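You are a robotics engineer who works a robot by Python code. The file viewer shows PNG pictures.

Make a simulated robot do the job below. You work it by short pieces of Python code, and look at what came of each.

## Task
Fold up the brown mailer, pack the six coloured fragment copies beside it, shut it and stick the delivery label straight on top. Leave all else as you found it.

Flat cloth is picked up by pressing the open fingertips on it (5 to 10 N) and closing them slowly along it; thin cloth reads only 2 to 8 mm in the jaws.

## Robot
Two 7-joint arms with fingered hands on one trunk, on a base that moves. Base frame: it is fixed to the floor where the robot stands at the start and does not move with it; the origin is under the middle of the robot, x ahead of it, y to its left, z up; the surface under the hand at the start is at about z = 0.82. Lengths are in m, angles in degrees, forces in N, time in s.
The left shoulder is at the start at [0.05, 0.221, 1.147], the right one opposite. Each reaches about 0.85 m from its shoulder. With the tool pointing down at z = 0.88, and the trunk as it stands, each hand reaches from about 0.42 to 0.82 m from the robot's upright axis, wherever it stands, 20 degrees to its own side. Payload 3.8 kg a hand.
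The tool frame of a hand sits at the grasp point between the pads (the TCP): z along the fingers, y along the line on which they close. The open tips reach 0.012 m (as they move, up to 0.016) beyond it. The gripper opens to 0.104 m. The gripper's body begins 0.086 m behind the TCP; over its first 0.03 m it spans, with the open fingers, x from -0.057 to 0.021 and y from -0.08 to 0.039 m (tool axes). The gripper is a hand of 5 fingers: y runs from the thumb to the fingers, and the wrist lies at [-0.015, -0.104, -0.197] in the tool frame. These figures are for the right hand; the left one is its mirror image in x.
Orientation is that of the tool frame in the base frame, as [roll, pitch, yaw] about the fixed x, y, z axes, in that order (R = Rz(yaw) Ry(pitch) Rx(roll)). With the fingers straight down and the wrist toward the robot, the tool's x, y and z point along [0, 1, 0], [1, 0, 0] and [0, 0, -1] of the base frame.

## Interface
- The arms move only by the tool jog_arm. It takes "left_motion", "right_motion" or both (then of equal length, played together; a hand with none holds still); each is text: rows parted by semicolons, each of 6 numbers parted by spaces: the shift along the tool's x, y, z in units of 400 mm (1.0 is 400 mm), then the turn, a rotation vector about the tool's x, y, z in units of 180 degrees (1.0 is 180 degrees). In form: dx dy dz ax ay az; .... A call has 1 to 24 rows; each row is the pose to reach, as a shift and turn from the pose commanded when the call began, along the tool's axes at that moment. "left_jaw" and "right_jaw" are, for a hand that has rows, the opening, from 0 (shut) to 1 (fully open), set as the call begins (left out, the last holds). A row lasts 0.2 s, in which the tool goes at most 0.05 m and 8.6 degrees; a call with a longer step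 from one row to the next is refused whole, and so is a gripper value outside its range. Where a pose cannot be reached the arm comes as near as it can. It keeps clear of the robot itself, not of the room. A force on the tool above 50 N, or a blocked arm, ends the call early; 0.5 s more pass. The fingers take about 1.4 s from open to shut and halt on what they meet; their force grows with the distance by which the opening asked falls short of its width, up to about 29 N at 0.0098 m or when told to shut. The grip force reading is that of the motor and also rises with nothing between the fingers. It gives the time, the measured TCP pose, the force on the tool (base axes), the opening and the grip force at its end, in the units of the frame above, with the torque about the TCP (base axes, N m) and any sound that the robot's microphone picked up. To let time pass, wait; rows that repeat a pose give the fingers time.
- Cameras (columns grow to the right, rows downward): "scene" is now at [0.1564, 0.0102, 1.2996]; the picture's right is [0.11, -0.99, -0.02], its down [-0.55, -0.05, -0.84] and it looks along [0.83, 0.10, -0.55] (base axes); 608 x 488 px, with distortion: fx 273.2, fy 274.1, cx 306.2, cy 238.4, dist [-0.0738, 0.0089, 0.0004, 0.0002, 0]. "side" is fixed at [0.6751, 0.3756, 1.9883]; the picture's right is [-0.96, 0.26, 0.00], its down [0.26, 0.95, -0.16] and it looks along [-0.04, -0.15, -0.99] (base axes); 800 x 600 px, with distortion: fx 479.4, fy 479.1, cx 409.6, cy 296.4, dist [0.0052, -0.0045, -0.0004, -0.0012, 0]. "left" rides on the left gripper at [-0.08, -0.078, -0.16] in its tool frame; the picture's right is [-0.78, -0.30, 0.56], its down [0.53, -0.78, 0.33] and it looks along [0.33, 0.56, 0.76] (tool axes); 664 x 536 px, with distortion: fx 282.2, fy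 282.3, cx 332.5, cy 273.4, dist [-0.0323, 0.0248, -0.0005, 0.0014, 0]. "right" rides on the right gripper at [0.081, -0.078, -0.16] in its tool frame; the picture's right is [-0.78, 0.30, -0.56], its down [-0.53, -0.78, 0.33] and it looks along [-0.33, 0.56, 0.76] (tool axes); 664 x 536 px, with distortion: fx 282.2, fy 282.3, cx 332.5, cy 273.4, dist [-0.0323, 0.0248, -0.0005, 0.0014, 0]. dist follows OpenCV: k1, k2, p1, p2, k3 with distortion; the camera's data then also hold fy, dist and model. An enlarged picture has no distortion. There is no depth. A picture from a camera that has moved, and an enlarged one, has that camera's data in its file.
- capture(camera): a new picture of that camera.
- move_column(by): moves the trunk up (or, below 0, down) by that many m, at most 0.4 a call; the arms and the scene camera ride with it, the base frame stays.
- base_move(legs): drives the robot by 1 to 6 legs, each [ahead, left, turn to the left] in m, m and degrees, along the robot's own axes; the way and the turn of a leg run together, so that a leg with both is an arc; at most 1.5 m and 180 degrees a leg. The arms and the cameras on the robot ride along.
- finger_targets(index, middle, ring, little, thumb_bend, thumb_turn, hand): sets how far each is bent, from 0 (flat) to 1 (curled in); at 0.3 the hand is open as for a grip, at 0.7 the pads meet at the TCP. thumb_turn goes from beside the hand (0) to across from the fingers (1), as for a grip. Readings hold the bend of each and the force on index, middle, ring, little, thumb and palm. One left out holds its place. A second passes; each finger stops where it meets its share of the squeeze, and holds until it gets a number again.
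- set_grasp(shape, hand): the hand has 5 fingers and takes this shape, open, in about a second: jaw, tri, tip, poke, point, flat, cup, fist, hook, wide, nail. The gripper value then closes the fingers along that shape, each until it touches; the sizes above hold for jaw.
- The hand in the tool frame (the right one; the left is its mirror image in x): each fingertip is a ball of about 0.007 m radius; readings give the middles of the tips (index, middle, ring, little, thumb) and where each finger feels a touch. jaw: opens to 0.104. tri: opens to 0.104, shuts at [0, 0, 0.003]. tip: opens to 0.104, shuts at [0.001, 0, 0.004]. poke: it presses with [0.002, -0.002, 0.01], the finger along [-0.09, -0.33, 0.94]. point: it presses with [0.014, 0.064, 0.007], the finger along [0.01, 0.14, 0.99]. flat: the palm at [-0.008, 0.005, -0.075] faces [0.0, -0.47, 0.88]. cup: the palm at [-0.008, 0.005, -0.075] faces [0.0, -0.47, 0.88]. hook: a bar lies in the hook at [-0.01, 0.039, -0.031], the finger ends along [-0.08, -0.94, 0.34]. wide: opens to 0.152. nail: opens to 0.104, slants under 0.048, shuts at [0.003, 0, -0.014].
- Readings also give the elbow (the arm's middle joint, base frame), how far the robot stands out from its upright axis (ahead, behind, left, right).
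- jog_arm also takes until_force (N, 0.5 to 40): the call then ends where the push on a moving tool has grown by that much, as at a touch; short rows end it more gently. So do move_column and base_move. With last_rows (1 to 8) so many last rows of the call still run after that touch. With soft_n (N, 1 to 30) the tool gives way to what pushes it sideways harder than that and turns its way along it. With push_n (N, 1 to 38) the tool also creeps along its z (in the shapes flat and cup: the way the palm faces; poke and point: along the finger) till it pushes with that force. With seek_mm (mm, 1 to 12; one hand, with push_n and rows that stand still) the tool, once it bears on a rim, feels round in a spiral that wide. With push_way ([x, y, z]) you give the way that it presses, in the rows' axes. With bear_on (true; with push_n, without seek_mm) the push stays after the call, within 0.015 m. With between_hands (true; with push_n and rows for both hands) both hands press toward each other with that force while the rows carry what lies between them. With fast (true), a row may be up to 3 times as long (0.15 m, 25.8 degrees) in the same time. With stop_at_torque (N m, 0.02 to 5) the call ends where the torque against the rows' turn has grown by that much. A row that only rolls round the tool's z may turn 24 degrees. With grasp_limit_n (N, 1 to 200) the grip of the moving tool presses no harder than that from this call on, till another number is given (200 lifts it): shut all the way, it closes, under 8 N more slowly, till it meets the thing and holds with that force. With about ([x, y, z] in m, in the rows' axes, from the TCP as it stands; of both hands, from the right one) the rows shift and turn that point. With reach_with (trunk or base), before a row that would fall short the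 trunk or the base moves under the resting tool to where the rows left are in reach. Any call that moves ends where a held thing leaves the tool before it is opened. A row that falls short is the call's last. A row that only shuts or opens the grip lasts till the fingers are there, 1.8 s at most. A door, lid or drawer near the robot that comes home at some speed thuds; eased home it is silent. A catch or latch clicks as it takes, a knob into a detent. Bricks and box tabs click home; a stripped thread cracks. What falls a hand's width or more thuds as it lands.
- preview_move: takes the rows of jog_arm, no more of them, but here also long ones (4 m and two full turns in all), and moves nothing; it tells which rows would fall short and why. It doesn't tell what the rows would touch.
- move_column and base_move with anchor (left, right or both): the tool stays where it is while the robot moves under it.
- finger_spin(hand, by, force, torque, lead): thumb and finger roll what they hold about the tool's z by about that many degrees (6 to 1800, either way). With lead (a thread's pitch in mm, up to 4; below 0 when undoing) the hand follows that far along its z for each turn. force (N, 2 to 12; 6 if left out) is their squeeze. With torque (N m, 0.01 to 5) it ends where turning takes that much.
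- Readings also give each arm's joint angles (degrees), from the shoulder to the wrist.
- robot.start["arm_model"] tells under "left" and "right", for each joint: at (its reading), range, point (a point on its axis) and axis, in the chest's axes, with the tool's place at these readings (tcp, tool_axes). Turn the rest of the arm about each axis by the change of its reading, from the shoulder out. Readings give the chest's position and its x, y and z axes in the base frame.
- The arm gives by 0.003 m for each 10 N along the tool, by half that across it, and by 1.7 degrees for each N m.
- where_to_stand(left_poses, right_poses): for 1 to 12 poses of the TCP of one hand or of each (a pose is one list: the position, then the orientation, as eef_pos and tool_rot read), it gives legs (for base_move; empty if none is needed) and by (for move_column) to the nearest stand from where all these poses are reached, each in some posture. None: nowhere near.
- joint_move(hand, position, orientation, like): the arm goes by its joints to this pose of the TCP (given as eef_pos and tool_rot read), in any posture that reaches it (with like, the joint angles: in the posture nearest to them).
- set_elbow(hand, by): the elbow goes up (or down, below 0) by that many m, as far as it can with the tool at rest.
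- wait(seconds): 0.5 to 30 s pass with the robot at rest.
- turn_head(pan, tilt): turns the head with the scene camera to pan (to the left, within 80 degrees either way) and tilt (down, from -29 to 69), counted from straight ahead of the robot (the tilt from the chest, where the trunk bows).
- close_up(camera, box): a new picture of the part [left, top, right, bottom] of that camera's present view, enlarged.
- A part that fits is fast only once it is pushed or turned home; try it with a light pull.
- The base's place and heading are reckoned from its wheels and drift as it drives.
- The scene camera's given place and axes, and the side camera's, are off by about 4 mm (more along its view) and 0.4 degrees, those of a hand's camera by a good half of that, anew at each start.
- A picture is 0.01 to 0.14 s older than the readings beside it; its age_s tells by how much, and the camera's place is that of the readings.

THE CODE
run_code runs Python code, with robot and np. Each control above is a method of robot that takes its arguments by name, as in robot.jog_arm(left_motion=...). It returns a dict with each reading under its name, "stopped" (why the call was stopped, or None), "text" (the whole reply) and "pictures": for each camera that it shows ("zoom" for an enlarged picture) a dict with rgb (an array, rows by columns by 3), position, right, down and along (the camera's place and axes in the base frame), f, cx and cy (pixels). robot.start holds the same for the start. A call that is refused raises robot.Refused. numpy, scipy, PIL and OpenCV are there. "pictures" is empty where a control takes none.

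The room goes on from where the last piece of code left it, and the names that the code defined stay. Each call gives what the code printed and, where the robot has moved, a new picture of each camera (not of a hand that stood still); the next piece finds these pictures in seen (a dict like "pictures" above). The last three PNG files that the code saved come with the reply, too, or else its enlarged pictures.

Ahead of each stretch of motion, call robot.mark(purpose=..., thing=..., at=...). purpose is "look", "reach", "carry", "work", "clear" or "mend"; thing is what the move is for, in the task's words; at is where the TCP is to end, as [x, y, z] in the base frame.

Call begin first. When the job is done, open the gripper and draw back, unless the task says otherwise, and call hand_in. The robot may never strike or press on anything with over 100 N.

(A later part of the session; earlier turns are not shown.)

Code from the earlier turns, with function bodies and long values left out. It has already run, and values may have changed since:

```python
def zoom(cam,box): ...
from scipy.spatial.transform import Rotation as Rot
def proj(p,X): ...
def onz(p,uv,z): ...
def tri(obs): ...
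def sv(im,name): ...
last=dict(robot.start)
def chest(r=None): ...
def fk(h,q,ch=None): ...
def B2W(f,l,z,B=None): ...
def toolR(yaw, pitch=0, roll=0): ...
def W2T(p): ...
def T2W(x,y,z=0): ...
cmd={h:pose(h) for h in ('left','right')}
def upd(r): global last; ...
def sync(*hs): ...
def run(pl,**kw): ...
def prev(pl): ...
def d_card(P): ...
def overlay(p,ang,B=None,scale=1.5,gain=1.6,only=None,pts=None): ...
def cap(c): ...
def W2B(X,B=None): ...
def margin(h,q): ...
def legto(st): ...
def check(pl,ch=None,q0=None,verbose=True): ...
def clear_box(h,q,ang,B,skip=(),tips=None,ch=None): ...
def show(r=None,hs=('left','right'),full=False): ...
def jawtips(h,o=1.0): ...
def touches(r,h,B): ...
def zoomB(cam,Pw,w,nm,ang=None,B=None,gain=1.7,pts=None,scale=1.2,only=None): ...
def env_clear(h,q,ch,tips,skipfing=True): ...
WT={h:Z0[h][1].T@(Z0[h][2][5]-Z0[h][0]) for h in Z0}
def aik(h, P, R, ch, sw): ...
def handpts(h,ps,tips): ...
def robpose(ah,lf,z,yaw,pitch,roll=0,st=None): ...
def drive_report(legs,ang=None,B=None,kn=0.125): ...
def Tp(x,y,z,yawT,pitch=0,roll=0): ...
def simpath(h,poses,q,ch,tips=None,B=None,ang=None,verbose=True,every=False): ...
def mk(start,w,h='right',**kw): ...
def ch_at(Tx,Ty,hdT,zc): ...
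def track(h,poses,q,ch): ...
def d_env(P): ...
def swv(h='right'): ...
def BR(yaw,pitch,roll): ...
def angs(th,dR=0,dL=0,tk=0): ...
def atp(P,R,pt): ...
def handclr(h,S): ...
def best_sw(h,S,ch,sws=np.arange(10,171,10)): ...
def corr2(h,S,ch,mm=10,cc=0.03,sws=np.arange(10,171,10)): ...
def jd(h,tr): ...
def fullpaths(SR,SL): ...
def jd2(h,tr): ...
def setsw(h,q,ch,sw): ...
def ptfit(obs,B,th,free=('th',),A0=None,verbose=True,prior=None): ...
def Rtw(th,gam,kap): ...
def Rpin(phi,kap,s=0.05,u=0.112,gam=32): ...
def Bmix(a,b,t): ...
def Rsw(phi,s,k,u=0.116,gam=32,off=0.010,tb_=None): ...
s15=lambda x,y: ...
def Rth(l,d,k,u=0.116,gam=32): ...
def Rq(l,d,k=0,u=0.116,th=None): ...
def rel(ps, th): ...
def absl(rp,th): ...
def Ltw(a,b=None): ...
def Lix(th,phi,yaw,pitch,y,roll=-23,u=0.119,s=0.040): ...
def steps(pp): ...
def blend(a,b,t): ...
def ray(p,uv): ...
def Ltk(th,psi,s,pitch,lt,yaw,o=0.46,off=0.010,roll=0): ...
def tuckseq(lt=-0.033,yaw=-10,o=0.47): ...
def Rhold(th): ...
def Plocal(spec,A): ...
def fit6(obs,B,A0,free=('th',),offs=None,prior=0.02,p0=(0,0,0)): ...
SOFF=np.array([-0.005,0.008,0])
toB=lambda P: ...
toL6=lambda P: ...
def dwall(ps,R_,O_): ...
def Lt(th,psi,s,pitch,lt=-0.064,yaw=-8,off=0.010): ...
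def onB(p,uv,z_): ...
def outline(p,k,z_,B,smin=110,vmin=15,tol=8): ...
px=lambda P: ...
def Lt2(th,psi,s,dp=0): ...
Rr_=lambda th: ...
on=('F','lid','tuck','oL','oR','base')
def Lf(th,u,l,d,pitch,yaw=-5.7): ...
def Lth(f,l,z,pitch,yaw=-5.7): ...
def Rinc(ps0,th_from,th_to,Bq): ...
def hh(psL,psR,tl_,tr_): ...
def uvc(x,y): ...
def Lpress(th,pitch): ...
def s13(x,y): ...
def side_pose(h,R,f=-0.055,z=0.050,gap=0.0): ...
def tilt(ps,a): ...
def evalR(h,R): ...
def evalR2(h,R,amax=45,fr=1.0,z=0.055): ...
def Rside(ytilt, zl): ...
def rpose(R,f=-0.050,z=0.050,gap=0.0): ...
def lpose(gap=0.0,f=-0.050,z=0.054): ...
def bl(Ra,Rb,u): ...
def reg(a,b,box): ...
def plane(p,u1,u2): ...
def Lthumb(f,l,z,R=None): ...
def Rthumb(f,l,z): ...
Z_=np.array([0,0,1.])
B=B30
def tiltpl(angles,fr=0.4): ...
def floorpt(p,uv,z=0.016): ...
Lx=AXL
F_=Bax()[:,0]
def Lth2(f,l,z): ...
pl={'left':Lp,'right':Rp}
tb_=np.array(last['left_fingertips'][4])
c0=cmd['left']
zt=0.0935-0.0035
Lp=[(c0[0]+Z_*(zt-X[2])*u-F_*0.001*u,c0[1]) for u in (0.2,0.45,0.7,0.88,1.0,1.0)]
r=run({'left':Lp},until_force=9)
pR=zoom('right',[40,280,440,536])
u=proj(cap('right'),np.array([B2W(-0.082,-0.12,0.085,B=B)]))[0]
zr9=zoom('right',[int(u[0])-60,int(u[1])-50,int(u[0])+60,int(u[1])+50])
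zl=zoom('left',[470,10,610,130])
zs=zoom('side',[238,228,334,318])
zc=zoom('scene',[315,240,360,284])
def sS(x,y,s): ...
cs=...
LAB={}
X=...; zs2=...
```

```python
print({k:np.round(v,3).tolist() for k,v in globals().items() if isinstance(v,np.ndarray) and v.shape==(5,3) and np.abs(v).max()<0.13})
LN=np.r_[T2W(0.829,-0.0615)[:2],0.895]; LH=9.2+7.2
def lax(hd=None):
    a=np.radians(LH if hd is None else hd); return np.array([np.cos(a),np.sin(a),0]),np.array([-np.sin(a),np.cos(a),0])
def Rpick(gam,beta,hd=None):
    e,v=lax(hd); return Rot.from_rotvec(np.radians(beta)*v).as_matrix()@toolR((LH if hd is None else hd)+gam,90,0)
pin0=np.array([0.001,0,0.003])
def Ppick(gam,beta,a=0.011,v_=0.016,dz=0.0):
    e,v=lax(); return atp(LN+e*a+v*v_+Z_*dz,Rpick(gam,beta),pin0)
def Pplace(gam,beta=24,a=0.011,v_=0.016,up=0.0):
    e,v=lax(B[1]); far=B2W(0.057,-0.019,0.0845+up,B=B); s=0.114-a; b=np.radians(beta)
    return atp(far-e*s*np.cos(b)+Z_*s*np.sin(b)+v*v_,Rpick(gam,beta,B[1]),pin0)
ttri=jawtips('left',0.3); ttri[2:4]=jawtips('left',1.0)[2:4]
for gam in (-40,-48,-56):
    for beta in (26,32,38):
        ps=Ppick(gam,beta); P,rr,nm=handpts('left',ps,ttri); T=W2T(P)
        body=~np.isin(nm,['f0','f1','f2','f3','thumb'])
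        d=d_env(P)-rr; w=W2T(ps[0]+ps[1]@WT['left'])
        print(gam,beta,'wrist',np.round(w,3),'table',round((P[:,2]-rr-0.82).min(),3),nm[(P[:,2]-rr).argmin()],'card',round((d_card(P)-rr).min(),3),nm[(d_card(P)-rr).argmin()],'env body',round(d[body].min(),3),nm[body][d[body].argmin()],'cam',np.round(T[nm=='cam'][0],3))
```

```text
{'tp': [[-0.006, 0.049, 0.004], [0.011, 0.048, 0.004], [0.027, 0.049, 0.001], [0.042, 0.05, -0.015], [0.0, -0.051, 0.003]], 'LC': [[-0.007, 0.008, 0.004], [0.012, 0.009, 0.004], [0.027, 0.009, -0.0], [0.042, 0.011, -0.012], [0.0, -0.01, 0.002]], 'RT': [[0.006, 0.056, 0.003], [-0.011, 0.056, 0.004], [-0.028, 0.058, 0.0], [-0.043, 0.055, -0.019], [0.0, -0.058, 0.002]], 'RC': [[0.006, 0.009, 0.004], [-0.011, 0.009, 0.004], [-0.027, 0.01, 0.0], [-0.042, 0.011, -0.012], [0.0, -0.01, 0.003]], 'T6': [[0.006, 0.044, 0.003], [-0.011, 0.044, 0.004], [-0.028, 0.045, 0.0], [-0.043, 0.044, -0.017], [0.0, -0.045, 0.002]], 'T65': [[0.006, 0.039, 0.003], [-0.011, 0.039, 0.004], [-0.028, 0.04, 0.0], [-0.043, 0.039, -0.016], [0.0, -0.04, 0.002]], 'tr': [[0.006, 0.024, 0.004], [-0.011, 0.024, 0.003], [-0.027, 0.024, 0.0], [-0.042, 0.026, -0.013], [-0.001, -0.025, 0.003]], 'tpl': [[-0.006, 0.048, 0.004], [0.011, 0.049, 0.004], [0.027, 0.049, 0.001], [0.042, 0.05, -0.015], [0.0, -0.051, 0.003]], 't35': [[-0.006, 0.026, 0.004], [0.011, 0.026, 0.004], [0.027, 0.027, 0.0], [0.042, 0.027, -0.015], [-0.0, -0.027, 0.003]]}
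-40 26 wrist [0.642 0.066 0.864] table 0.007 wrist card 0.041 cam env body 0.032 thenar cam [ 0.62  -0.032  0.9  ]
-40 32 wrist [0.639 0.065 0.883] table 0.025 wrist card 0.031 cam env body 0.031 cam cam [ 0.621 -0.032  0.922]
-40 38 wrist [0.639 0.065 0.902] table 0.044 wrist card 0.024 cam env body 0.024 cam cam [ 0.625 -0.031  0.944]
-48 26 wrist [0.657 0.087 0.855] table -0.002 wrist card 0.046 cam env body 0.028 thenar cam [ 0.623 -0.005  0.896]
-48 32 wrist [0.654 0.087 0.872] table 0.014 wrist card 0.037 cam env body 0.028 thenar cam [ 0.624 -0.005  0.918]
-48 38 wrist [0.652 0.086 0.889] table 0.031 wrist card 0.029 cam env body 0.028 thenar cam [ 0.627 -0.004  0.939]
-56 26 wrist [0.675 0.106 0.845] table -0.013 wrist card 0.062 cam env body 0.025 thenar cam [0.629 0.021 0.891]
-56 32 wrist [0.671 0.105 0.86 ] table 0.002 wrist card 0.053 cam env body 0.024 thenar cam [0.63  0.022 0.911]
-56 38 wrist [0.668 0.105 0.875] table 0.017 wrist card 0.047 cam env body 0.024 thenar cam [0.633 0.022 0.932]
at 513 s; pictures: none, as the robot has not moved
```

```python
def Rpk(gam,a): return toolR(LH+gam,90-a,0)
def Ppk(gam,a_,a=0.011,v_=0.014,dz=0.0):
    e,v=lax(); return atp(LN+e*a+v*v_+Z_*dz,Rpk(gam,a_),pin0)
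for gam in (-42,-48,-55):
    for a_ in (27,32):
        ps=Ppk(gam,a_); P,rr,nm=handpts('left',ps,ttri); T=W2T(P); body=~np.isin(nm,['f0','f1','f2','f3','thumb']); d=d_env(P)-rr
        print(gam,a_,'wrist',np.round(W2T(ps[0]+ps[1]@WT['left']),3),'table',round((P[:,2]-rr-0.82).min(),3),nm[(P[:,2]-rr).argmin()],'card',round((d_card(P)-rr).min(),3),'env body',round(d[body].min(),3),nm[body][d[body].argmin()],'cam',np.round(T[nm=='cam'][0],3))
gam=-48
pk=Ppk(gam,30); plc=Pplace(gam,v_=0.014)
pinp=atp(B2W(0.045,-0.019,0.097,B=B),BR(45,40,0),jawtips('right',0.0)[4])
print(np.round(W2T(plc[0]),3),np.round(W2T(plc[0]+plc[1]@WT['left']),3))
res=[]
for Tx in (0.03,0.06,0.09):
  for Ty in (0.06,0.11,0.16):
    for hd in (-10,-20,-30,-40):
      for zc in (1.1525,1.2226,1.3242):
        ch_=ch_at(Tx,Ty,hd,zc)
        o1,d1,_=best_sw('left',[dict(ps=pk)],ch_); o2,d2,_=best_sw('left',[dict(ps=plc)],ch_); o3,d3,_=best_sw('right',[dict(ps=pinp)],ch_)
        a=max(o1[0][0],o1[1][0]); b=max(o2[0][0],o2[1][0]); c=max(o3[0][0],o3[1][0])
        sc=0.329-max(Tx+0.125*abs(np.cos(np.radians(hd)))+0.125*abs(np.sin(np.radians(hd))),0)
        res.append((round(min(a,b,c)),Tx,Ty,hd,zc,'pick',round(o1[0][0]),round(o1[1][0]),round(d1,2),'place',round(o2[0][0]),round(o2[1][0]),o2[0][1],round(d2,2),'pin',round(c),round(d3,2),'sc',round(sc,3)))
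for x in sorted(res,reverse=True)[:22]: print(x)
```

```text
-42 27 wrist [0.655 0.088 0.893] table 0.035 wrist card 0.045 env body 0.026 thenar cam [ 0.622 -0.013  0.897]
-42 32 wrist [0.656 0.088 0.913] table 0.046 thumb card 0.037 env body 0.026 thenar cam [ 0.623 -0.013  0.914]
-48 27 wrist [0.67  0.106 0.893] table 0.035 wrist card 0.053 env body 0.022 thenar cam [0.627 0.009 0.897]
-48 32 wrist [0.671 0.106 0.913] table 0.046 thumb card 0.045 env body 0.021 thenar cam [0.627 0.009 0.914]
-55 27 wrist [0.69  0.126 0.893] table 0.035 wrist card 0.07 env body 0.016 thenar cam [0.635 0.035 0.897]
-55 32 wrist [0.691 0.125 0.913] table 0.046 thumb card 0.063 env body 0.016 thenar cam [0.636 0.034 0.914]
[0.458 0.286 0.948] [0.281 0.415 0.901]
(15, 0.09, 0.16, -30, 1.2226, 'pick', 13, 15, np.float64(0.59), 'place', 15, 16, [10], np.float64(0.33), 'pin', 22, np.float64(0.51), 'sc', np.float64(0.068))
(15, 0.09, 0.06, -20, 1.2226, 'pick', 15, 15, np.float64(0.59), 'place', 12, 17, [130], np.float64(0.37), 'pin', 16, np.float64(0.52), 'sc', np.float64(0.079))
(13, 0.06, 0.06, -20, 1.1525, 'pick', 32, 32, np.float64(0.56), 'place', 13, 13, [130], np.float64(0.31), 'pin', 15, np.float64(0.51), 'sc', np.float64(0.109))
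(12, 0.03, 0.06, -20, 1.1525, 'pick', 16, 16, np.float64(0.59), 'place', 15, 15, [140], np.float64(0.32), 'pin', 12, np.float64(0.53), 'sc', np.float64(0.139))
(11, 0.09, 0.06, -10, 1.1525, 'pick', 26, 26, np.float64(0.57), 'place', 11, 11, [130], np.float64(0.3), 'pin', 28, np.float64(0.46), 'sc', np.float64(0.094))
(11, 0.09, 0.06, -20, 1.1525, 'pick', 36, 47, np.float64(0.54), 'place', 11, 11, [120], np.float64(0.3), 'pin', 17, np.float64(0.49), 'sc', np.float64(0.079))
(10, 0.06, 0.11, -30, 1.2226, 'pick', 11, 11, np.float64(0.6), 'place', 6, 12, [120], np.float64(0.35), 'pin', 10, np.float64(0.55), 'sc', np.float64(0.098))
(10, 0.06, 0.06, -10, 1.1525, 'pick', 10, 10, np.float64(0.6), 'place', 14, 14, [140], np.float64(0.32), 'pin', 26, np.float64(0.48), 'sc', np.float64(0.124))
(9, 0.09, 0.11, -30, 1.2226, 'pick', 17, 25, np.float64(0.57), 'place', 4, 9, [110], np.float64(0.35), 'pin', 14, np.float64(0.52), 'sc', np.float64(0.068))
(8, 0.06, 0.11, -20, 1.1525, 'pick', 23, 23, np.float64(0.58), 'place', 8, 8, [130], np.float64(0.29), 'pin', 24, np.float64(0.49), 'sc', np.float64(0.109))
(8, 0.06, 0.11, -30, 1.1525, 'pick', 38, 43, np.float64(0.54), 'place', 4, 8, [120], np.float64(0.29), 'pin', 12, np.float64(0.51), 'sc', np.float64(0.098))
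(8, 0.03, 0.11, -30, 1.1525, 'pick', 28, 28, np.float64(0.57), 'place', 6, 10, [130], np.float64(0.3), 'pin', 8, np.float64(0.54), 'sc', np.float64(0.128))
(7, 0.09, 0.11, -10, 1.1525, 'pick', 16, 16, np.float64(0.59), 'place', 7, 7, [10], np.float64(0.28), 'pin', 38, np.float64(0.43), 'sc', np.float64(0.094))
(7, 0.03, 0.11, -20, 1.1525, 'pick', 7, 7, np.float64(0.6), 'place', 10, 10, [140], np.float64(0.3), 'pin', 21, np.float64(0.51), 'sc', np.float64(0.139))
(6, 0.09, 0.11, -20, 1.2226, 'pick', 6, 6, np.float64(0.61), 'place', 13, 20, [130], np.float64(0.35), 'pin', 25, np.float64(0.5), 'sc', np.float64(0.079))
(6, 0.09, 0.11, -20, 1.1525, 'pick', 28, 38, np.float64(0.55), 'place', 6, 6, [10], np.float64(0.28), 'pin', 26, np.float64(0.46), 'sc', np.float64(0.079))
(6, 0.09, 0.06, -30, 1.2226, 'pick', 31, 33, np.float64(0.56), 'place', 6, 9, [110], np.float64(0.37), 'pin', 6, np.float64(0.55), 'sc', np.float64(0.068))
(6, 0.03, 0.16, -30, 1.1525, 'pick', 18, 18, np.float64(0.59), 'place', 6, 6, [10], np.float64(0.28), 'pin', 17, np.float64(0.52), 'sc', np.float64(0.128))
(5, 0.09, 0.06, -30, 1.1525, 'pick', 41, 61, np.float64(0.5), 'place', 3, 5, [110], np.float64(0.31), 'pin', 7, np.float64(0.51), 'sc', np.float64(0.068))
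(5, 0.06, 0.16, -40, 1.2226, 'pick', 13, 20, np.float64(0.58), 'place', 1, 5, [110], np.float64(0.34), 'pin', 7, np.float64(0.56), 'sc', np.float64(0.093))
(4, 0.09, 0.16, -10, 1.1525, 'pick', 4, 4, np.float64(0.61), 'place', 4, 4, [40], np.float64(0.27), 'pin', 34, np.float64(0.41), 'sc', np.float64(0.094))
(4, 0.06, 0.16, -20, 1.1525, 'pick', 11, 11, np.float64(0.6), 'place', 4, 4, [20], np.float64(0.27), 'pin', 32, np.float64(0.46), 'sc', np.float64(0.109))
at 513 s; pictures: none, as the robot has not moved
```

```python
gam=-46; pk=Ppk(gam,30); plc=Pplace(gam,v_=0.014)
print('now sw',swv('left'),swv('right'))
for st in ((0.09,0.08,-25,1.20),(0.08,0.10,-30,1.20),(0.08,0.08,-20,1.16),(0.07,0.10,-30,1.16),(0.09,0.04,-25,1.23)):
    print('pick',st); corr2('left',[dict(ps=pk)],ch_at(*st))
for st in ((-0.045,0.10,11,1.20),(-0.06,0.10,-5,1.20),(-0.08,0.12,-10,1.20),(-0.04,0.06,-5,1.20),(-0.06,0.10,-5,1.16),(-0.10,0.14,-15,1.16),(-0.02,0.04,0,1.23)):
    print('place',st); corr2('left',[dict(ps=plc)],ch_at(*st)); corr2('right',[dict(ps=pinp)],ch_at(*st))
```

```text
now sw 103 90
pick (0.09, 0.08, -25, 1.2)
   [ 0.83 -0.05  0.9 ] ssss++BBBBBBB+++B d 0.56 [[69, 37, -99, 63, -71, -43, 157], [49, 35, -62, 63, -95, -28, 154], [35, 23, -30, 63, -138, -15, 172]]
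pick (0.08, 0.1, -30, 1.2)
   [ 0.83 -0.05  0.9 ] ssss+BBBBBBBB+++B d 0.56 [[67, 41, -97, 64, -69, -43, 155], [46, 38, -59, 64, -92, -29, 151], [33, 25, -27, 64, -133, -15, 166]]
pick (0.08, 0.08, -20, 1.16)
   [ 0.83 -0.05  0.9 ] ssss+BBBBBBBB++BB d 0.55 [[78, 34, -102, 66, -67, -39, 154], [58, 32, -66, 66, -87, -24, 148], [43, 21, -35, 66, -129, -10, 164]]
pick (0.07, 0.1, -30, 1.16)
   [ 0.83 -0.05  0.9 ] ssssBBBBBBBBBB+BB d 0.53 [[75, 47, -98, 73, -64, -41, 149], [49, 42, -56, 73, -81, -26, 140], [34, 28, -24, 73, -112, -9, 146]]
pick (0.09, 0.04, -25, 1.23)
   [ 0.83 -0.05  0.9 ] ssss++++++++++++B d 0.57 [[62, 38, -96, 57, -82, -43, 166], [44, 35, -59, 57, -111, -30, 168], [32, 24, -27, 57, -158, -20, -169]]
place (-0.045, 0.1, 11, 1.2)
   [0.46 0.29 0.95] sssss++++++B+++BB d 0.45 [[65, 55, -103, 99, -99, -54, -178], [26, 50, -54, 99, -129, -34, -166], [7, 31, -22, 99, 175, -26, -126]]
   [0.55 0.29 0.92] ssssBBBBB------BB d 0.50 [[86, 27, -108, 85, -36, -19, 124], [62, 28, -76, 85, 8, -13, 55], [42, 17, -47, 85, 41, -22, -4]]
place (-0.06, 0.1, -5, 1.2)
   [0.46 0.29 0.95] sssss++++++B++BBB d 0.42 [[28, 73, -67, 107, -102, -55, 180], [-9, 53, -17, 107, -133, -35, -165], [-13, 28, 2, 107, 170, -27, -122]]
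   [0.55 0.29 0.92] ssss+++++BBBBBBBs d 0.57 [[84, 1, -108, 60, -83, -9, 172], [68, 2, -82, 60, 86, -5, -23], [54, -3, -57, 60, 72, -19, -36]]
place (-0.08, 0.12, -10, 1.2)
   [0.46 0.29 0.95] sssss++++++B++BBB d 0.41 [[20, 74, -59, 108, -99, -56, 177], [-13, 52, -13, 108, -128, -35, -170], [-15, 27, 5, 108, 175, -25, -128]]
   [0.55 0.29 0.92] sssssBBB++BBBBsss d 0.59 [[82, -8, -108, 46, -138, -12, -132], [70, -7, -83, 46, 139, -12, -77], [59, -11, -57, 46, 95, -22, -59]]
place (-0.04, 0.06, -5, 1.2)
   [0.46 0.29 0.95] sssss++++BB+++BBB d 0.41 [[-2, 74, -36, 108, -112, -53, -172], [-20, 50, -3, 108, -147, -35, -151], [-18, 25, 12, 108, 159, -33, -110]]
   [0.55 0.29 0.92] ssss++BBB-B--BBss d 0.57 [[84, -4, -109, 59, -57, -10, 148], [69, -2, -85, 59, 38, -5, 26], [54, -7, -60, 59, 59, -17, -23]]
place (-0.06, 0.1, -5, 1.16)
   [0.46 0.29 0.95] ssssss+++++B++BBB d 0.38 [[22, 79, -56, 116, -99, -52, 177], [-14, 55, -8, 116, -128, -30, -168], [-14, 28, 7, 116, 164, -22, -114]]
   [0.55 0.29 0.92] ssss++BB-B---BBBs d 0.55 [[91, 4, -107, 69, -44, -8, 135], [73, 6, -81, 69, 53, -10, 12], [57, -1, -56, 69, 57, -24, -19]]
place (-0.1, 0.14, -15, 1.16)
   [0.46 0.29 0.95] s+++ss++++++++BBB d 0.38 [[-6, 79, -28, 117, -93, -54, 172], [-21, 53, 0, 117, -119, -31, -178], [-18, 26, 12, 117, 175, -18, -126]]
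   [0.55 0.29 0.92] sssssss++BBBsssss d 0.60 [[88, -13, -107, 41, -163, -15, -106], [77, -12, -81, 41, 135, -17, -71], [66, -16, -56, 41, 96, -26, -60]]
place (-0.02, 0.04, 0, 1.23)
   [0.46 0.29 0.95] sssss+++BBB+++BBB d 0.45 [[14, 70, -55, 100, -118, -55, -167], [-13, 50, -13, 100, -153, -40, -146], [-15, 26, 6, 100, 159, -39, -111]]
   [0.55 0.29 0.92] ssss+BBBBB----BBs d 0.56 [[80, -1, -111, 61, -49, -16, 140], [64, 1, -86, 61, -10, -7, 74], [49, -4, -60, 61, 46, -13, -10]]
at 513 s; pictures: none, as the robot has not moved
```

```python
STp=(0.07,0.08,-27,1.20); chP=ch_at(*STp); stP=(T2W(*STp[:2])[:2],STp[2]+7.2)
ang0=angs(-1,103,90,88)
pre=(Tp(0.765,0.075,0.985,0)[0],Rpk(gam+8,30))
app=[(Tp(0.787,0.005,0.915,0)[0],Rpk(gam,30)),(pk[0]-0.03*lax(LH+gam+10)[0],pk[1]),pk]
path=mk(pre,app,h='left',step=0.03)
for sw in (70,85,100):
    Q=aik('left',pre[0][None],pre[1][None],chP,np.array([float(sw)]))[0][0]; q=[x for x in Q if x[5]>0 and margin('left',x)>0]
    if not q: print(sw,'none',np.round(Q)); continue
    q=q[0]; print(sw,np.round(q).astype(int)); qe=simpath('left',path,q,chP,tips=ttri,B=B,ang=ang0)
    print('   d',np.round(aik('left',pk[0][None],pk[1][None],chP,np.array([90.]))[3],3))
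```

```text
70 [  93   68 -122  104  128   53  -40]
  7 rows {'card': (0.029, 'cam', 4), 'disp': (-0.008, 'thumb', 6), 'table': (0.036, 'j6', 5), 'box': (-0.01, 'j6/Bk', 2), 'lim': (25, 3, 0), 'dq': (-9, '', 5)} q [80, 35, -120, 59, 119, 49, -15] sw [69, 67, 65, 63, 63, 62, 61] 61
   d [0.569]
85 [ 58  71 -80 104 124  44 -48]
  7 rows {'card': (0.029, 'cam', 4), 'disp': (-0.008, 'thumb', 6), 'table': (0.032, 'j6', 5), 'box': (-0.014, 'j6/Bk', 2), 'lim': (43, 5, 0), 'dq': (-9, '', 5)} q [61, 38, -85, 59, 98, 36, -21] sw [85, 86, 87, 88, 89, 90, 90] 90
   d [0.569]
100 [ 29  65 -45 104 121  35 -58]
  7 rows {'card': (0.029, 'cam', 4), 'disp': (-0.008, 'thumb', 6), 'table': (0.032, 'j6', 4), 'box': (-0.016, 'j6/Bk', 2), 'lim': (43, 4, 0), 'dq': (-10, '', 3)} q [48, 34, -58, 59, 78, 26, -20] sw [101, 105, 108, 110, 112, 113, 112] 112
   d [0.569]
at 513 s; pictures: none, as the robot has not moved
```

```python
def cyl_clear(h,q,ch_):
    # wrist housing as a true cylinder (r 36, half length 36) and slim forearm, against the shut box
    t,R,pts,axs=fk(h,q,ch_); a=axs[5]; u=np.cross(a,[0,0,1.]); u/=np.linalg.norm(u); w=np.cross(a,u)
    C=np.array([pts[5]+s*0.038*a+0.038*(np.cos(x)*u+np.sin(x)*w) for s in (-1,0,1) for x in np.linspace(0,2*np.pi,16,endpoint=False)])
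    def dB(P):
        X=W2B(P,B); return np.linalg.norm(np.maximum(0,np.maximum(np.array([-0.093,-0.131,0])-X,X-np.array([0.089,0.131,0.086]))),axis=1)
    Fo=pts[3]+np.linspace(0,1,20)[:,None]*(pts[5]-pts[3])
    return int(dB(C).min()*1000),int((dB(Fo).min()-0.032)*1000),int((C[:,2].min()-0.82)*1000)
e_,v_=lax()
def apath(gam,a_):
    pk=Ppk(gam,a_); R=pk[1]
    pre=(Tp(0.775,0.060,0.995,0)[0],Rpk(gam+6,a_))
    return pre,[(pk[0]-0.040*e_+0.042*v_+Z_*0.040,R),(pk[0]-0.034*e_+0.014*v_+Z_*0.002,R),pk]
for STp in ((0.07,0.08,-27,1.20),(0.07,0.03,-22,1.20),(0.07,0.0,-18,1.20),(0.075,0.0,-20,1.22)):
  chP=ch_at(*STp)
  for gam_,a_ in ((-46,30),(-44,33)):
    pre,app=apath(gam_,a_); path=mk(pre,app,h='left',step=0.025)
    for sw in (75,90):
        Q=aik('left',pre[0][None],pre[1][None],chP,np.array([float(sw)]))[0][0]; q=[x for x in Q if x[5]>0 and margin('left',x)>0]
        if not q: continue
        T=track('left',path,q[0],chP); cc=np.array([cyl_clear('left',t[0],chP) for t in T])
        cd=min(env_clear('left',t[0],chP,ttri)['card'][0] for t in T)
        print(STp,gam_,a_,sw,'j6/fore/table',cc.min(0),'card',cd,'mg',round(min(margin('left',t[0]) for t in T)),q[0].round().astype(int).tolist(),T[-1][0].round().astype(int).tolist(),'err',round(max(t[4] for t in T),3))
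```

```text
(0.07, 0.08, -27, 1.2) -46 30 75 j6/fore/table [ 9 19 35] card 0.017 mg 36 [85, 68, -110, 101, 127, 47, -41] [75, 36, -111, 59, 113, 46, -17] err 0.0
(0.07, 0.08, -27, 1.2) -46 30 90 j6/fore/table [12  5 34] card 0.017 mg 42 [52, 68, -71, 101, 123, 38, -50] [57, 37, -77, 59, 93, 34, -21] err 0.0
(0.07, 0.08, -27, 1.2) -44 33 75 j6/fore/table [20 30 46] card 0.007 mg 30 [88, 68, -112, 103, 134, 47, -46] [77, 37, -112, 62, 121, 44, -23] err 0.0
(0.07, 0.08, -27, 1.2) -44 33 90 j6/fore/table [21 16 43] card 0.007 mg 33 [55, 68, -73, 103, 132, 39, -58] [58, 38, -76, 62, 102, 31, -31] err 0.0
(0.07, 0.03, -22, 1.2) -46 30 75 j6/fore/table [ 9 20 38] card 0.017 mg 36 [84, 67, -109, 99, 120, 43, -34] [75, 36, -111, 57, 106, 44, -10] err 0.0
(0.07, 0.03, -22, 1.2) -46 30 90 j6/fore/table [ 9  8 36] card 0.017 mg 47 [53, 67, -71, 99, 116, 33, -43] [59, 37, -79, 57, 84, 33, -12] err 0.0
(0.07, 0.03, -22, 1.2) -44 33 75 j6/fore/table [20 31 47] card 0.007 mg 35 [88, 68, -111, 101, 128, 42, -41] [77, 37, -112, 61, 113, 42, -17] err 0.0
(0.07, 0.03, -22, 1.2) -44 33 90 j6/fore/table [21 18 45] card 0.007 mg 39 [55, 68, -72, 101, 126, 33, -52] [59, 38, -77, 61, 93, 29, -22] err 0.0
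(0.07, 0.0, -18, 1.2) -46 30 75 j6/fore/table [11 21 40] card 0.017 mg 36 [84, 65, -109, 96, 115, 40, -29] [75, 33, -111, 54, 100, 43, -5] err 0.0
(0.07, 0.0, -18, 1.2) -46 30 90 j6/fore/table [10 11 39] card 0.017 mg 50 [56, 65, -73, 96, 110, 30, -36] [62, 34, -84, 54, 80, 33, -5] err 0.0
(0.07, 0.0, -18, 1.2) -44 33 75 j6/fore/table [20 32 49] card 0.007 mg 35 [88, 65, -111, 98, 123, 39, -36] [77, 34, -112, 58, 107, 40, -11] err 0.0
(0.07, 0.0, -18, 1.2) -44 33 90 j6/fore/table [20 20 47] card 0.007 mg 44 [58, 66, -75, 98, 121, 30, -46] [61, 35, -81, 58, 87, 29, -14] err 0.0
(0.075, 0.0, -20, 1.22) -46 30 75 j6/fore/table [11 23 40] card 0.017 mg 39 [77, 67, -105, 95, 112, 42, -28] [70, 33, -108, 51, 98, 44, -4] err 0.0
(0.075, 0.0, -20, 1.22) -46 30 90 j6/fore/table [10 13 40] card 0.017 mg 49 [48, 66, -69, 95, 106, 32, -34] [57, 34, -81, 51, 76, 35, -3] err 0.0
(0.075, 0.0, -20, 1.22) -44 33 75 j6/fore/table [20 34 49] card 0.007 mg 38 [81, 67, -107, 97, 120, 40, -35] [72, 35, -109, 55, 105, 41, -10] err 0.0
(0.075, 0.0, -20, 1.22) -44 33 90 j6/fore/table [20 23 48] card 0.007 mg 48 [50, 67, -70, 97, 117, 31, -43] [57, 36, -79, 55, 84, 31, -11] err 0.0
at 513 s; pictures: none, as the robot has not moved
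```

```python
gam=-46; aP=33
STp=(0.07,0.03,-22,1.20); chP=ch_at(*STp); stP=(T2W(*STp[:2])[:2],STp[2]+7.2)
t8=jawtips('left',0.85); t8[2:4]=jawtips('left',1.0)[2:4]
def apath():
    pk=Ppk(gam,aP,a=0.012); R=pk[1]
    pre=(pk[0]-0.020*e_+0.105*v_+Z_*0.125,Rpk(gam+5,aP))
    return pre,[(pk[0]-0.014*e_+0.046*v_+Z_*0.075,R),(pk[0]-0.012*e_+0.016*v_+Z_*0.030,R),pk]
pre,app=apath(); path=mk(pre,app,h='left',step=0.02)
Q=aik('left',pre[0][None],pre[1][None],chP,np.array([78.]))[0][0]; qpre=[x for x in Q if x[5]>0 and margin('left',x)>0][0]
T=track('left',path,qpre,chP)
for t,ps in zip(T,path):
    P,rr,nm=handpts('left',ps,t8); d=d_env(P)-rr; th_=ps[0]+ps[1]@t8[4]-LN
    print(np.round(W2T(ps[0]),3),cyl_clear('left',t[0],chP),'card',env_clear('left',t[0],chP,t8)['card'],'env',round(d.min(),3),nm[d.argmin()],'thumb a,v,z',np.round([th_@e_*1000,th_@v_*1000,th_[2]*1000]),t[0].round().astype(int).tolist())
x,y,hd=last['robot x, y, heading']
def tonow(ps,st,dz=0.0):
    Qz=Rot.from_euler('z',hd-st[1],degrees=True).as_matrix(); return (np.array([x,y,0])+Qz@(ps[0]-np.r_[st[0],0])+Z_*dz,Qz@ps[1])
ch=chest(); dzc=ch[0][2]-STp[3]; Ltr=tonow(pre,stP,dzc); print('travel L',np.round(W2T(Ltr[0]),3),dzc)
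Q=aik('left',Ltr[0][None],Ltr[1][None],ch,np.array([80.]))[0][0]; qtr=[x_ for x_ in Q if x_[5]>0 and margin('left',x_)>0][0]; print(qtr.round())
Lup=(cmd['left'][0]+Z_*0.07-F_*0.005+Lx*0.015,cmd['left'][1])
qup=track('left',[Lup],last['left_joint angles'],ch)[-1][0]
for u in np.linspace(0,1,7):
    q=qup+u*(qtr-qup); t_,R_,pts,_=fk('left',q,ch); print(np.round(W2T(t_),3),'z-axis',np.round(R_[:,2],2),'elb',np.round(W2T(pts[3]),2),{k:v for k,v in env_clear('left',q,ch,t8).items() if v[0]<0.12},clear_box('left',q,ang0,B,ch=ch,tips=t8)[0])
print(legto(stP))
```

```text
[0.802 0.048 1.017] (80, 99, 163) card (0.071, 'cam') env 0.071 cam thumb a,v,z [-29. 130.  77.] [86, 65, -105, 95, 123, 33, -36]
[0.806 0.033 1.006] (71, 90, 153) card (0.058, 'cam') env 0.058 cam thumb a,v,z [-27. 115.  66.] [85, 62, -105, 91, 121, 34, -33]
[0.809 0.019 0.994] (64, 82, 141) card (0.048, 'cam') env 0.048 cam thumb a,v,z [-26. 101.  54.] [84, 59, -105, 88, 118, 34, -30]
[0.813 0.006 0.981] (58, 74, 129) card (0.039, 'cam') env 0.039 cam thumb a,v,z [-24.  88.  41.] [82, 56, -105, 84, 115, 34, -27]
[ 0.816 -0.006  0.967] (53, 66, 116) card (0.031, 'cam') env 0.026 thumb thumb a,v,z [-23.  76.  27.] [81, 53, -105, 81, 113, 35, -24]
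[ 0.818 -0.017  0.952] (48, 58, 101) card (0.024, 'cam') env 0.013 thumb thumb a,v,z [-23.  65.  12.] [80, 50, -105, 77, 112, 36, -23]
[ 0.82  -0.026  0.936] (45, 50, 86) card (0.021, 'cam') env 0.009 thumb thumb a,v,z [-22.  55.  -4.] [78, 47, -106, 74, 111, 37, -22]
[ 0.824 -0.035  0.92 ] (48, 43, 71) card (0.024, 'cam') env 0.015 thumb thumb a,v,z [-19.  46. -20.] [76, 43, -106, 69, 109, 38, -19]
[ 0.831 -0.042  0.904] (56, 38, 57) card (0.034, 'cam') env 0.026 thumb thumb a,v,z [-13.  38. -36.] [75, 39, -106, 63, 107, 39, -15]
[ 0.836 -0.045  0.897] (60, 36, 50) card (0.041, 'cam') env 0.026 thenar thumb a,v,z [ -9.  34. -43.] [74, 37, -107, 59, 106, 39, -13]
travel L [0.552 0.522 1.148] 0.12590000000000012
[  78.   63. -100.   89.  123.   31.  -36.]
[0.447 0.357 0.997] z-axis [ 0.53  0.03 -0.85] elb [0.   0.58 1.2 ] {'wall': (0.115, 'elbow')} (0.059, 'thumb', 'F')
[0.435 0.343 0.973] z-axis [ 0.39 -0.07 -0.92] elb [0.01 0.58 1.21] {'wall': (0.113, 'elbow')} (0.041, 'thumb', 'F')
[0.435 0.332 0.98 ] z-axis [ 0.36 -0.18 -0.91] elb [0.02 0.58 1.23] {'wall': (0.111, 'elbow')} (0.048, 'thumb', 'F')
[0.454 0.335 1.011] z-axis [ 0.44 -0.28 -0.86] elb [0.02 0.59 1.24] {'wall': (0.11, 'elbow')} (0.075, 'thumb', 'F')
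[0.488 0.364 1.058] z-axis [ 0.59 -0.28 -0.75] elb [0.03 0.59 1.26] {'wall': (0.108, 'elbow')} (0.113, 'thumb', 'lid')
[0.527 0.427 1.107] z-axis [ 0.76 -0.15 -0.63] elb [0.03 0.59 1.27] {'wall': (0.107, 'elbow')} (0.155, 'thumb', 'oL')
[0.552 0.522 1.148] z-axis [ 0.83  0.13 -0.54] elb [0.03 0.59 1.29] {'wall': (0.106, 'elbow')} (0.211, 'thumb', 'oL')
[0.12256458505241259, -0.061039514738631576, -33.2]
at 513 s; pictures: none, as the robot has not moved
```

```python
STq=(-0.045,0.10,9,1.20); chQ=ch_at(*STq); stQ=(T2W(*STq[:2])[:2],STq[2]+7.2)
tr=np.array(last['right_fingertips']); qR=np.array(last['right_joint angles'],float)
for yaw,p,ro in ((50,42,0),(60,45,0),(60,50,15),(68,45,10),(55,52,15)):
    Rpin=BR(yaw,p,ro); pinp=atp(B2W(0.046,-0.019,0.097,B=B),Rpin,tr[4])
    park=(robpose(0.46,-0.08,1.125,0,0)[0],Rpin)
    T1=track('right',mk(cmd['right'],[park],h='right'),qR,ch)
    low=(park[0]-Z_*dzc,park[1]); q2=T1[-1][0]
    for u in np.linspace(0,1,6)[1:]:
        q2=track('right',[(park[0]-Z_*dzc*u,park[1])],q2,ch_at(-0.045,0.10,11.2,1.326-dzc*u))[-1][0]
    T3=track('right',mk(low,[(pinp[0]+Z_*0.05,Rpin),pinp],h='right'),q2,chQ)
    print(yaw,p,ro,T1[-1][0].round().astype(int).tolist(),q2.round().astype(int).tolist(),T3[-1][0].round().astype(int).tolist(),'min|q6|',round(min(abs(t[0][5]) for t in T1+T3)),'tips',np.round(W2B(pinp[0]+tr@Rpin.T,B)[:,2]*1000).tolist(),hh(plc,pinp,ttri,tr))
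```

```text
50 42 0 [36, 67, -53, 123, 58, -9, 8] [28, 68, -42, 129, 49, -11, 15] [58, 21, -67, 78, 61, -10, -6] min|q6| 4 tips [128.0, 130.0, 132.0, 143.0, 97.0] (28, 'f2', 'f0')
60 45 0 [76, 70, -97, 116, 24, 13, 50] [75, 74, -92, 122, 25, 10, 47] [77, 23, -95, 70, 25, 14, 50] min|q6| 6 tips [130.0, 132.0, 134.0, 144.0, 97.0] (28, 'f2', 'f0')
60 50 15 [68, 69, -92, 112, 30, 20, 57] [68, 73, -88, 118, 32, 18, 52] [74, 21, -93, 63, 29, 23, 59] min|q6| 13 tips [133.0, 130.0, 128.0, 134.0, 97.0] (48, 'f2', 'f0')
68 45 10 [83, 66, -104, 106, 12, 27, 73] [86, 70, -103, 113, 11, 24, 72] [80, 17, -100, 55, 14, 31, 74] min|q6| 22 tips [131.0, 129.0, 129.0, 136.0, 97.0] (40, 'f2', 'f0')
55 52 15 [56, 70, -80, 115, 45, 16, 38] [53, 73, -74, 122, 50, 14, 31] [70, 23, -89, 69, 44, 18, 41] min|q6| 7 tips [134.0, 131.0, 129.0, 134.0, 97.0] (49, 'f2', 'f0')
at 513 s; pictures: none, as the robot has not moved
```

```python
sync(); Rpin=BR(64,50,15); park=(robpose(0.46,-0.08,1.125,0,0)[0],Rpin)
Lup=(cmd['left'][0]+Z_*0.085+Lx*0.012,cmd['left'][1])
Rp=mk(cmd['right'],[park],h='right',step=0.042); Lp=mk(cmd['left'],[Lup],h='left',n=len(Rp))
pl={'left':Lp,'right':Rp}; check(pl); t=prev(pl); assert t.startswith('every row'),t
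robot.mark(purpose='clear',thing='lid of the mailer',at=[float(x) for x in Lup[0]])
r=run(pl); show(r)
zs=zoomB('side',B2W(-0.0,0,0.05,B=B),85,'a.png',None,gain=1.7,scale=1.3)
zc=zoomB('scene',B2W(-0.03,0,0.06,B=B),70,'b.png',None,gain=1.8,scale=1.6)
u=proj(cap('left'),np.array([B2W(-0.082,-0.10,0.083,B=B)]))[0]; print(u)
x0=int(np.clip(u[0]-80,0,664-160)); y0=int(np.clip(u[1]-65,0,536-130))
zl=zoom('left',[x0,y0,x0+160,y0+130]); sv(overlay(zl,None,scale=1.5,gain=2.2),'c.png')
```

```text
6 rows {'ik_left': (-0.0, 5, 0.0), 'lim_left': (32.213, 5), 'ik_right': (-0.0, 5, 0.0), 'lim_right': (35.739, 5), 'wall': (0.115, 5, 'left', 'elbow'), 'backwall': (0.483, 0, 'right', 'f3'), 'card': (0.079, 0, 'right', 'f3'), 'table': (0.116, 0, 'right', 'j6'), 'hands': (0.175, 5, 'cam', 'f0')} {'left': [45, 58, -73, 112, -11, -39, 83], 'right': [73, 67, -96, 108, 23, 25, 64]}
t 514.9 stopped: None {}
  left [0.4057, 0.4077, 1.0106] [147.9, 0.5, 94.3] F [0.4, 0.0, -0.3] w 0.0372 ff [0.0, 0.1, 0.1, 0.1, 0.0, 0.0] q [46, 58, -74, 112, -11, -39, 83] elbT [0.011, 0.577, 1.203]
  right [0.4055, 0.165, 1.1248] [130.2, -14.8, 170.4] F [-0.2, -0.5, -0.4] w 0.0344 ff [0.1, 0.0, 0.0, 0.0, 0.0, 0.0] q [73, 67, -96, 109, 24, 24, 64] elbT [0.187, -0.342, 1.276]
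  >> ['stops so far: 1']
[692.85701535 321.41159415]
at 515 s; pictures: scene, right, left, side, a.png, b.png, c.png
```

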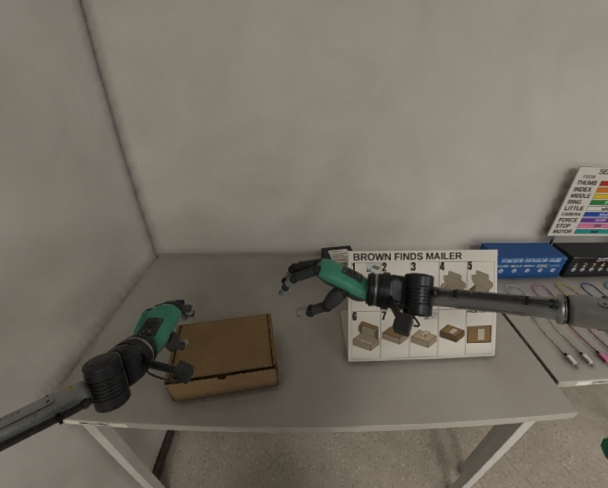

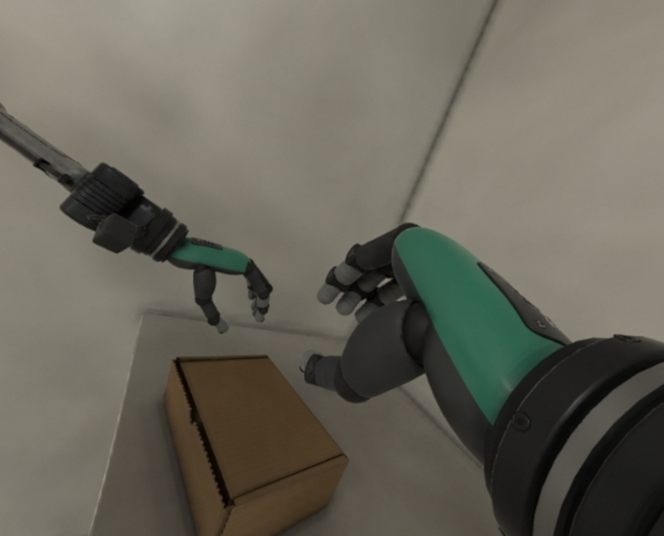

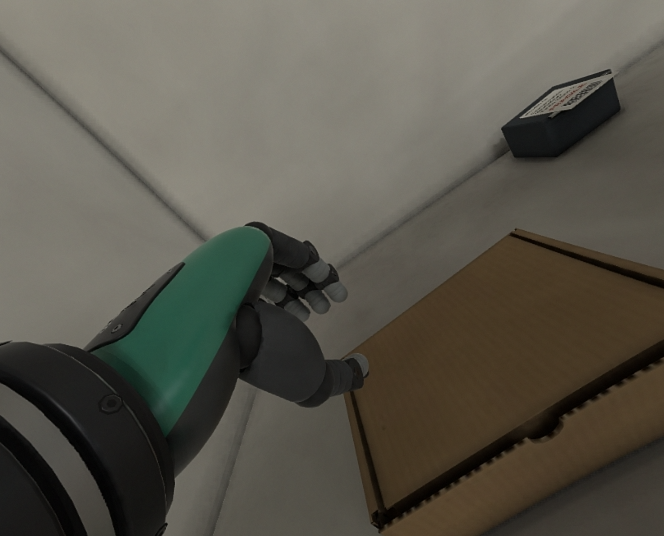

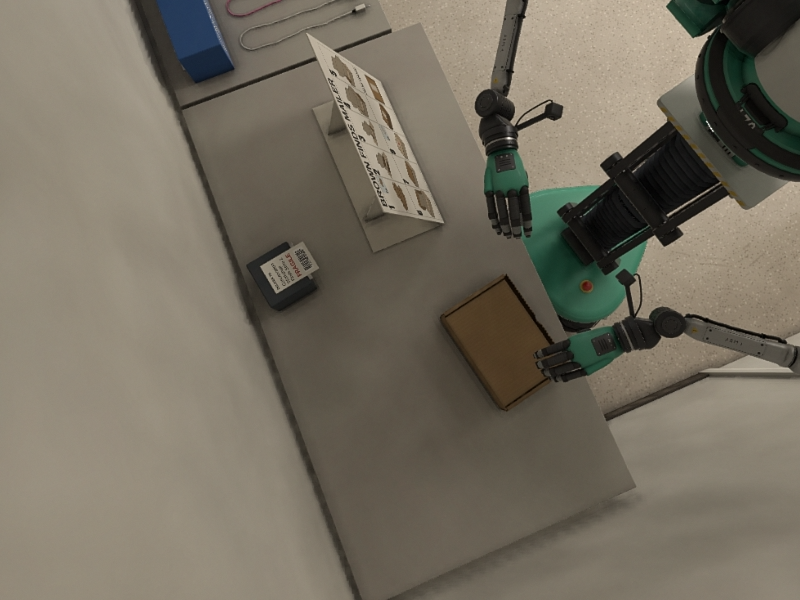

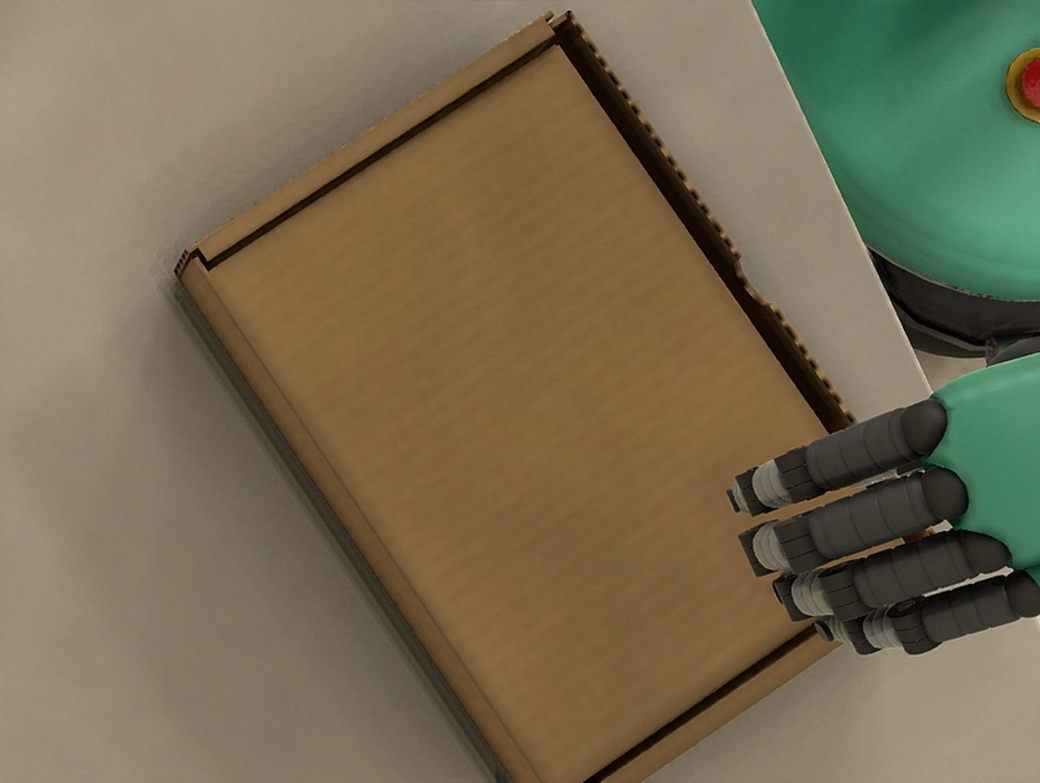

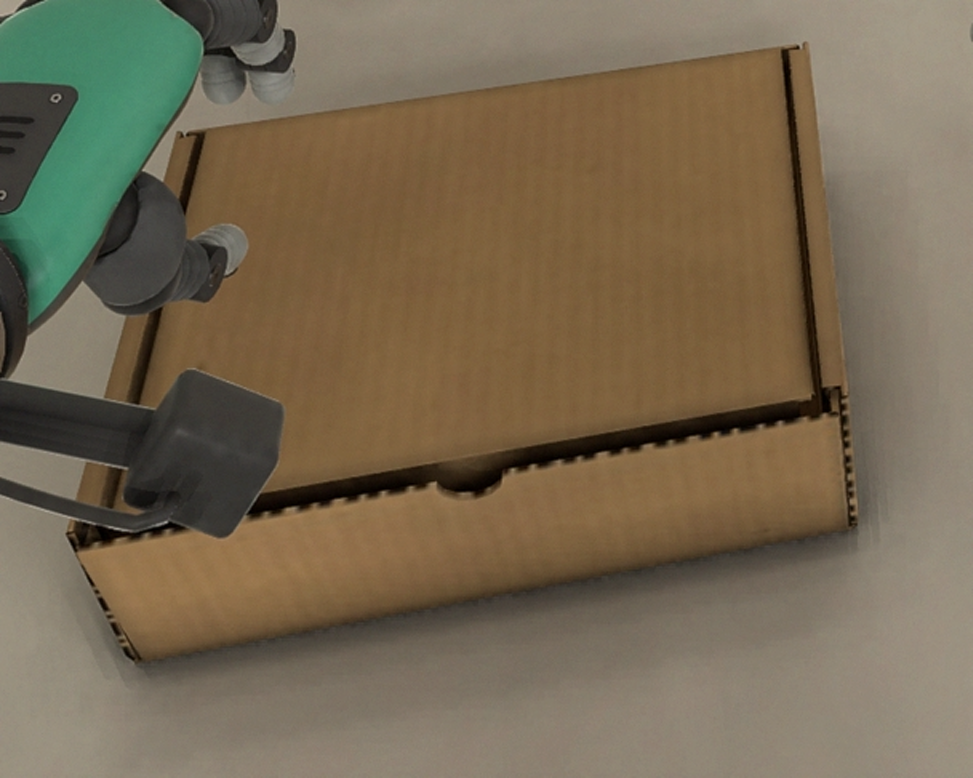

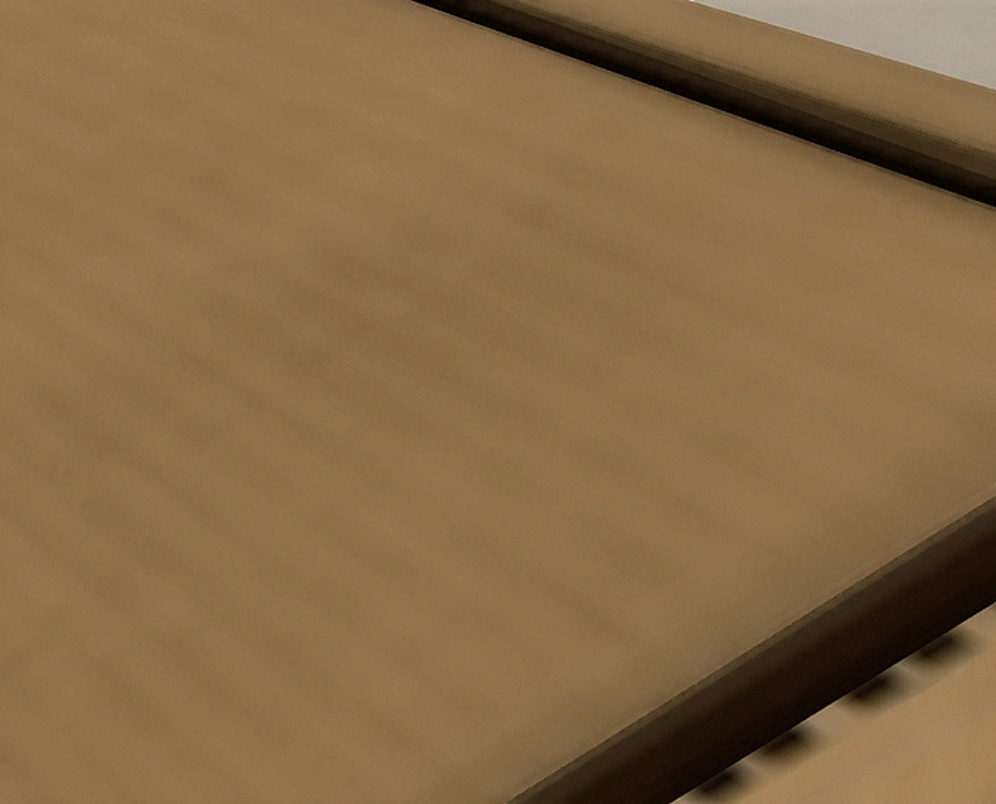

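```python
def rpy(R): return [float(a) for a in Rot.from_matrix(R).as_euler('xyz',degrees=True)]
robot.mark(purpose='reach',thing='delivery label',at=[float(x_) for x_ in pk[0]])
r=upd(robot.joint_move(hand='left',position=[float(a) for a in Ltr[0]],orientation=rpy(Ltr[1]),like=[float(a) for a in qtr])); sync(); show(r)
r=upd(robot.move_column(by=-0.125)); sync(); show(r); print(r['chest position'])
leg=legto(stP); print(leg); drive_report([leg],ang0,B)
```

```text
t 518.3 stopped: None {}
  left [0.4818, 0.5871, 1.1482] [123.2, -0.1, 98.7] F [-0.1, -0.1, 0.2] w 0.0372 ff [0.1, 0.1, 0.0, 0.0, 0.0, 0.0] q [76, 63, -96, 90, 123, 30, -38] elbT [0.024, 0.594, 1.28]
  right [0.4052, 0.1651, 1.1246] [130.0, -14.8, 170.6] F [-0.2, 0.0, 0.1] w 0.0344 ff [0.0, 0.1, 0.0, 0.0, 0.1, 0.0] q [73, 67, -96, 109, 24, 24, 63] elbT [0.187, -0.342, 1.276]
  >> ['stops so far: 1']
t 520.4 stopped: None {}
  left [0.4816, 0.587, 1.0241] [123.0, -0.2, 98.7] F [-0.5, -0.7, 0.1] w 0.0372 ff [0.1, 0.0, 0.0, 0.0, 0.1, 0.0] q [54, 66, -63, 96, 127, 23, -53] elbT [0.012, 0.597, 1.105]
  right [0.4042, 0.1648, 1.0024] [130.1, -15.2, 170.6] F [0.2, 0.0, 1.2] w 0.0344 ff [0.0, 0.0, 0.0, 0.0, 0.0, 0.0] q [60, 71, -76, 115, 8, 21, 75] elbT [0.181, -0.348, 1.13]
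  >> ['stops so far: 1']
[-0.0633, 0.0953, 1.198]
[0.12256458505241259, -0.061039514738631576, -33.2]
[-0.032  0.097] 8 scissor 0.220 {'left': ('wall', 0.101, 'elbow', (0.101, 'thumb', 'Bk')), 'right': ('card', 0.128, 'f3', (0.107, 'thumb', 'oR'))}
[-0.019  0.093] 5 scissor 0.213 {'left': ('wall', 0.112, 'elbow', (0.092, 'thumb', 'Bk')), 'right': ('card', 0.108, 'f3', (0.131, 'thumb', 'oR'))}
[-0.006  0.087] 1 scissor 0.207 {'left': ('wall', 0.125, 'elbow', (0.086, 'j6', 'oL')), 'right': ('card', 0.088, 'f3', (0.159, 'thumb', 'oR'))}
[0.006 0.081] -2 scissor 0.194 {'left': ('wall', 0.141, 'elbow', (0.076, 'j6', 'oL')), 'right': ('card', 0.081, 'f3', (0.188, 'f0', 'oR'))}
[0.018 0.074] -5 scissor 0.175 {'left': ('table', 0.158, 'j6', (0.076, 'j6', 'lid')), 'right': ('card', 0.077, 'f3', (0.217, 'f0', 'oR'))}
[0.029 0.066] -9 scissor 0.157 {'left': ('table', 0.158, 'j6', (0.076, 'j6', 'lid')), 'right': ('card', 0.075, 'f3', (0.247, 'f0', 'oR'))}
[0.04  0.058] -12 scissor 0.140 {'left': ('table', 0.158, 'j6', (0.075, 'j6', 'lid')), 'right': ('card', 0.075, 'f3', (0.277, 'f0', 'oR'))}
[0.051 0.049] -15 scissor 0.125 {'left': ('table', 0.158, 'j6', (0.075, 'j6', 'Bk')), 'right': ('card', 0.076, 'f3', (0.309, 'f0', 'oR'))}
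[0.061 0.04 ] -19 scissor 0.110 {'left': ('card', 0.12, 'cam', (0.077, 'j6', 'Bk')), 'right': ('card', 0.08, 'f3', (0.34, 'f0', 'oR'))}
[0.07 0.03] -22 scissor 0.096 {'left': ('card', 0.078, 'cam', (0.079, 'j6', 'Bk')), 'right': ('card', 0.085, 'f3', (0.372, 'f0', 'oR'))}
at 520 s; pictures: scene, right, left, side
```

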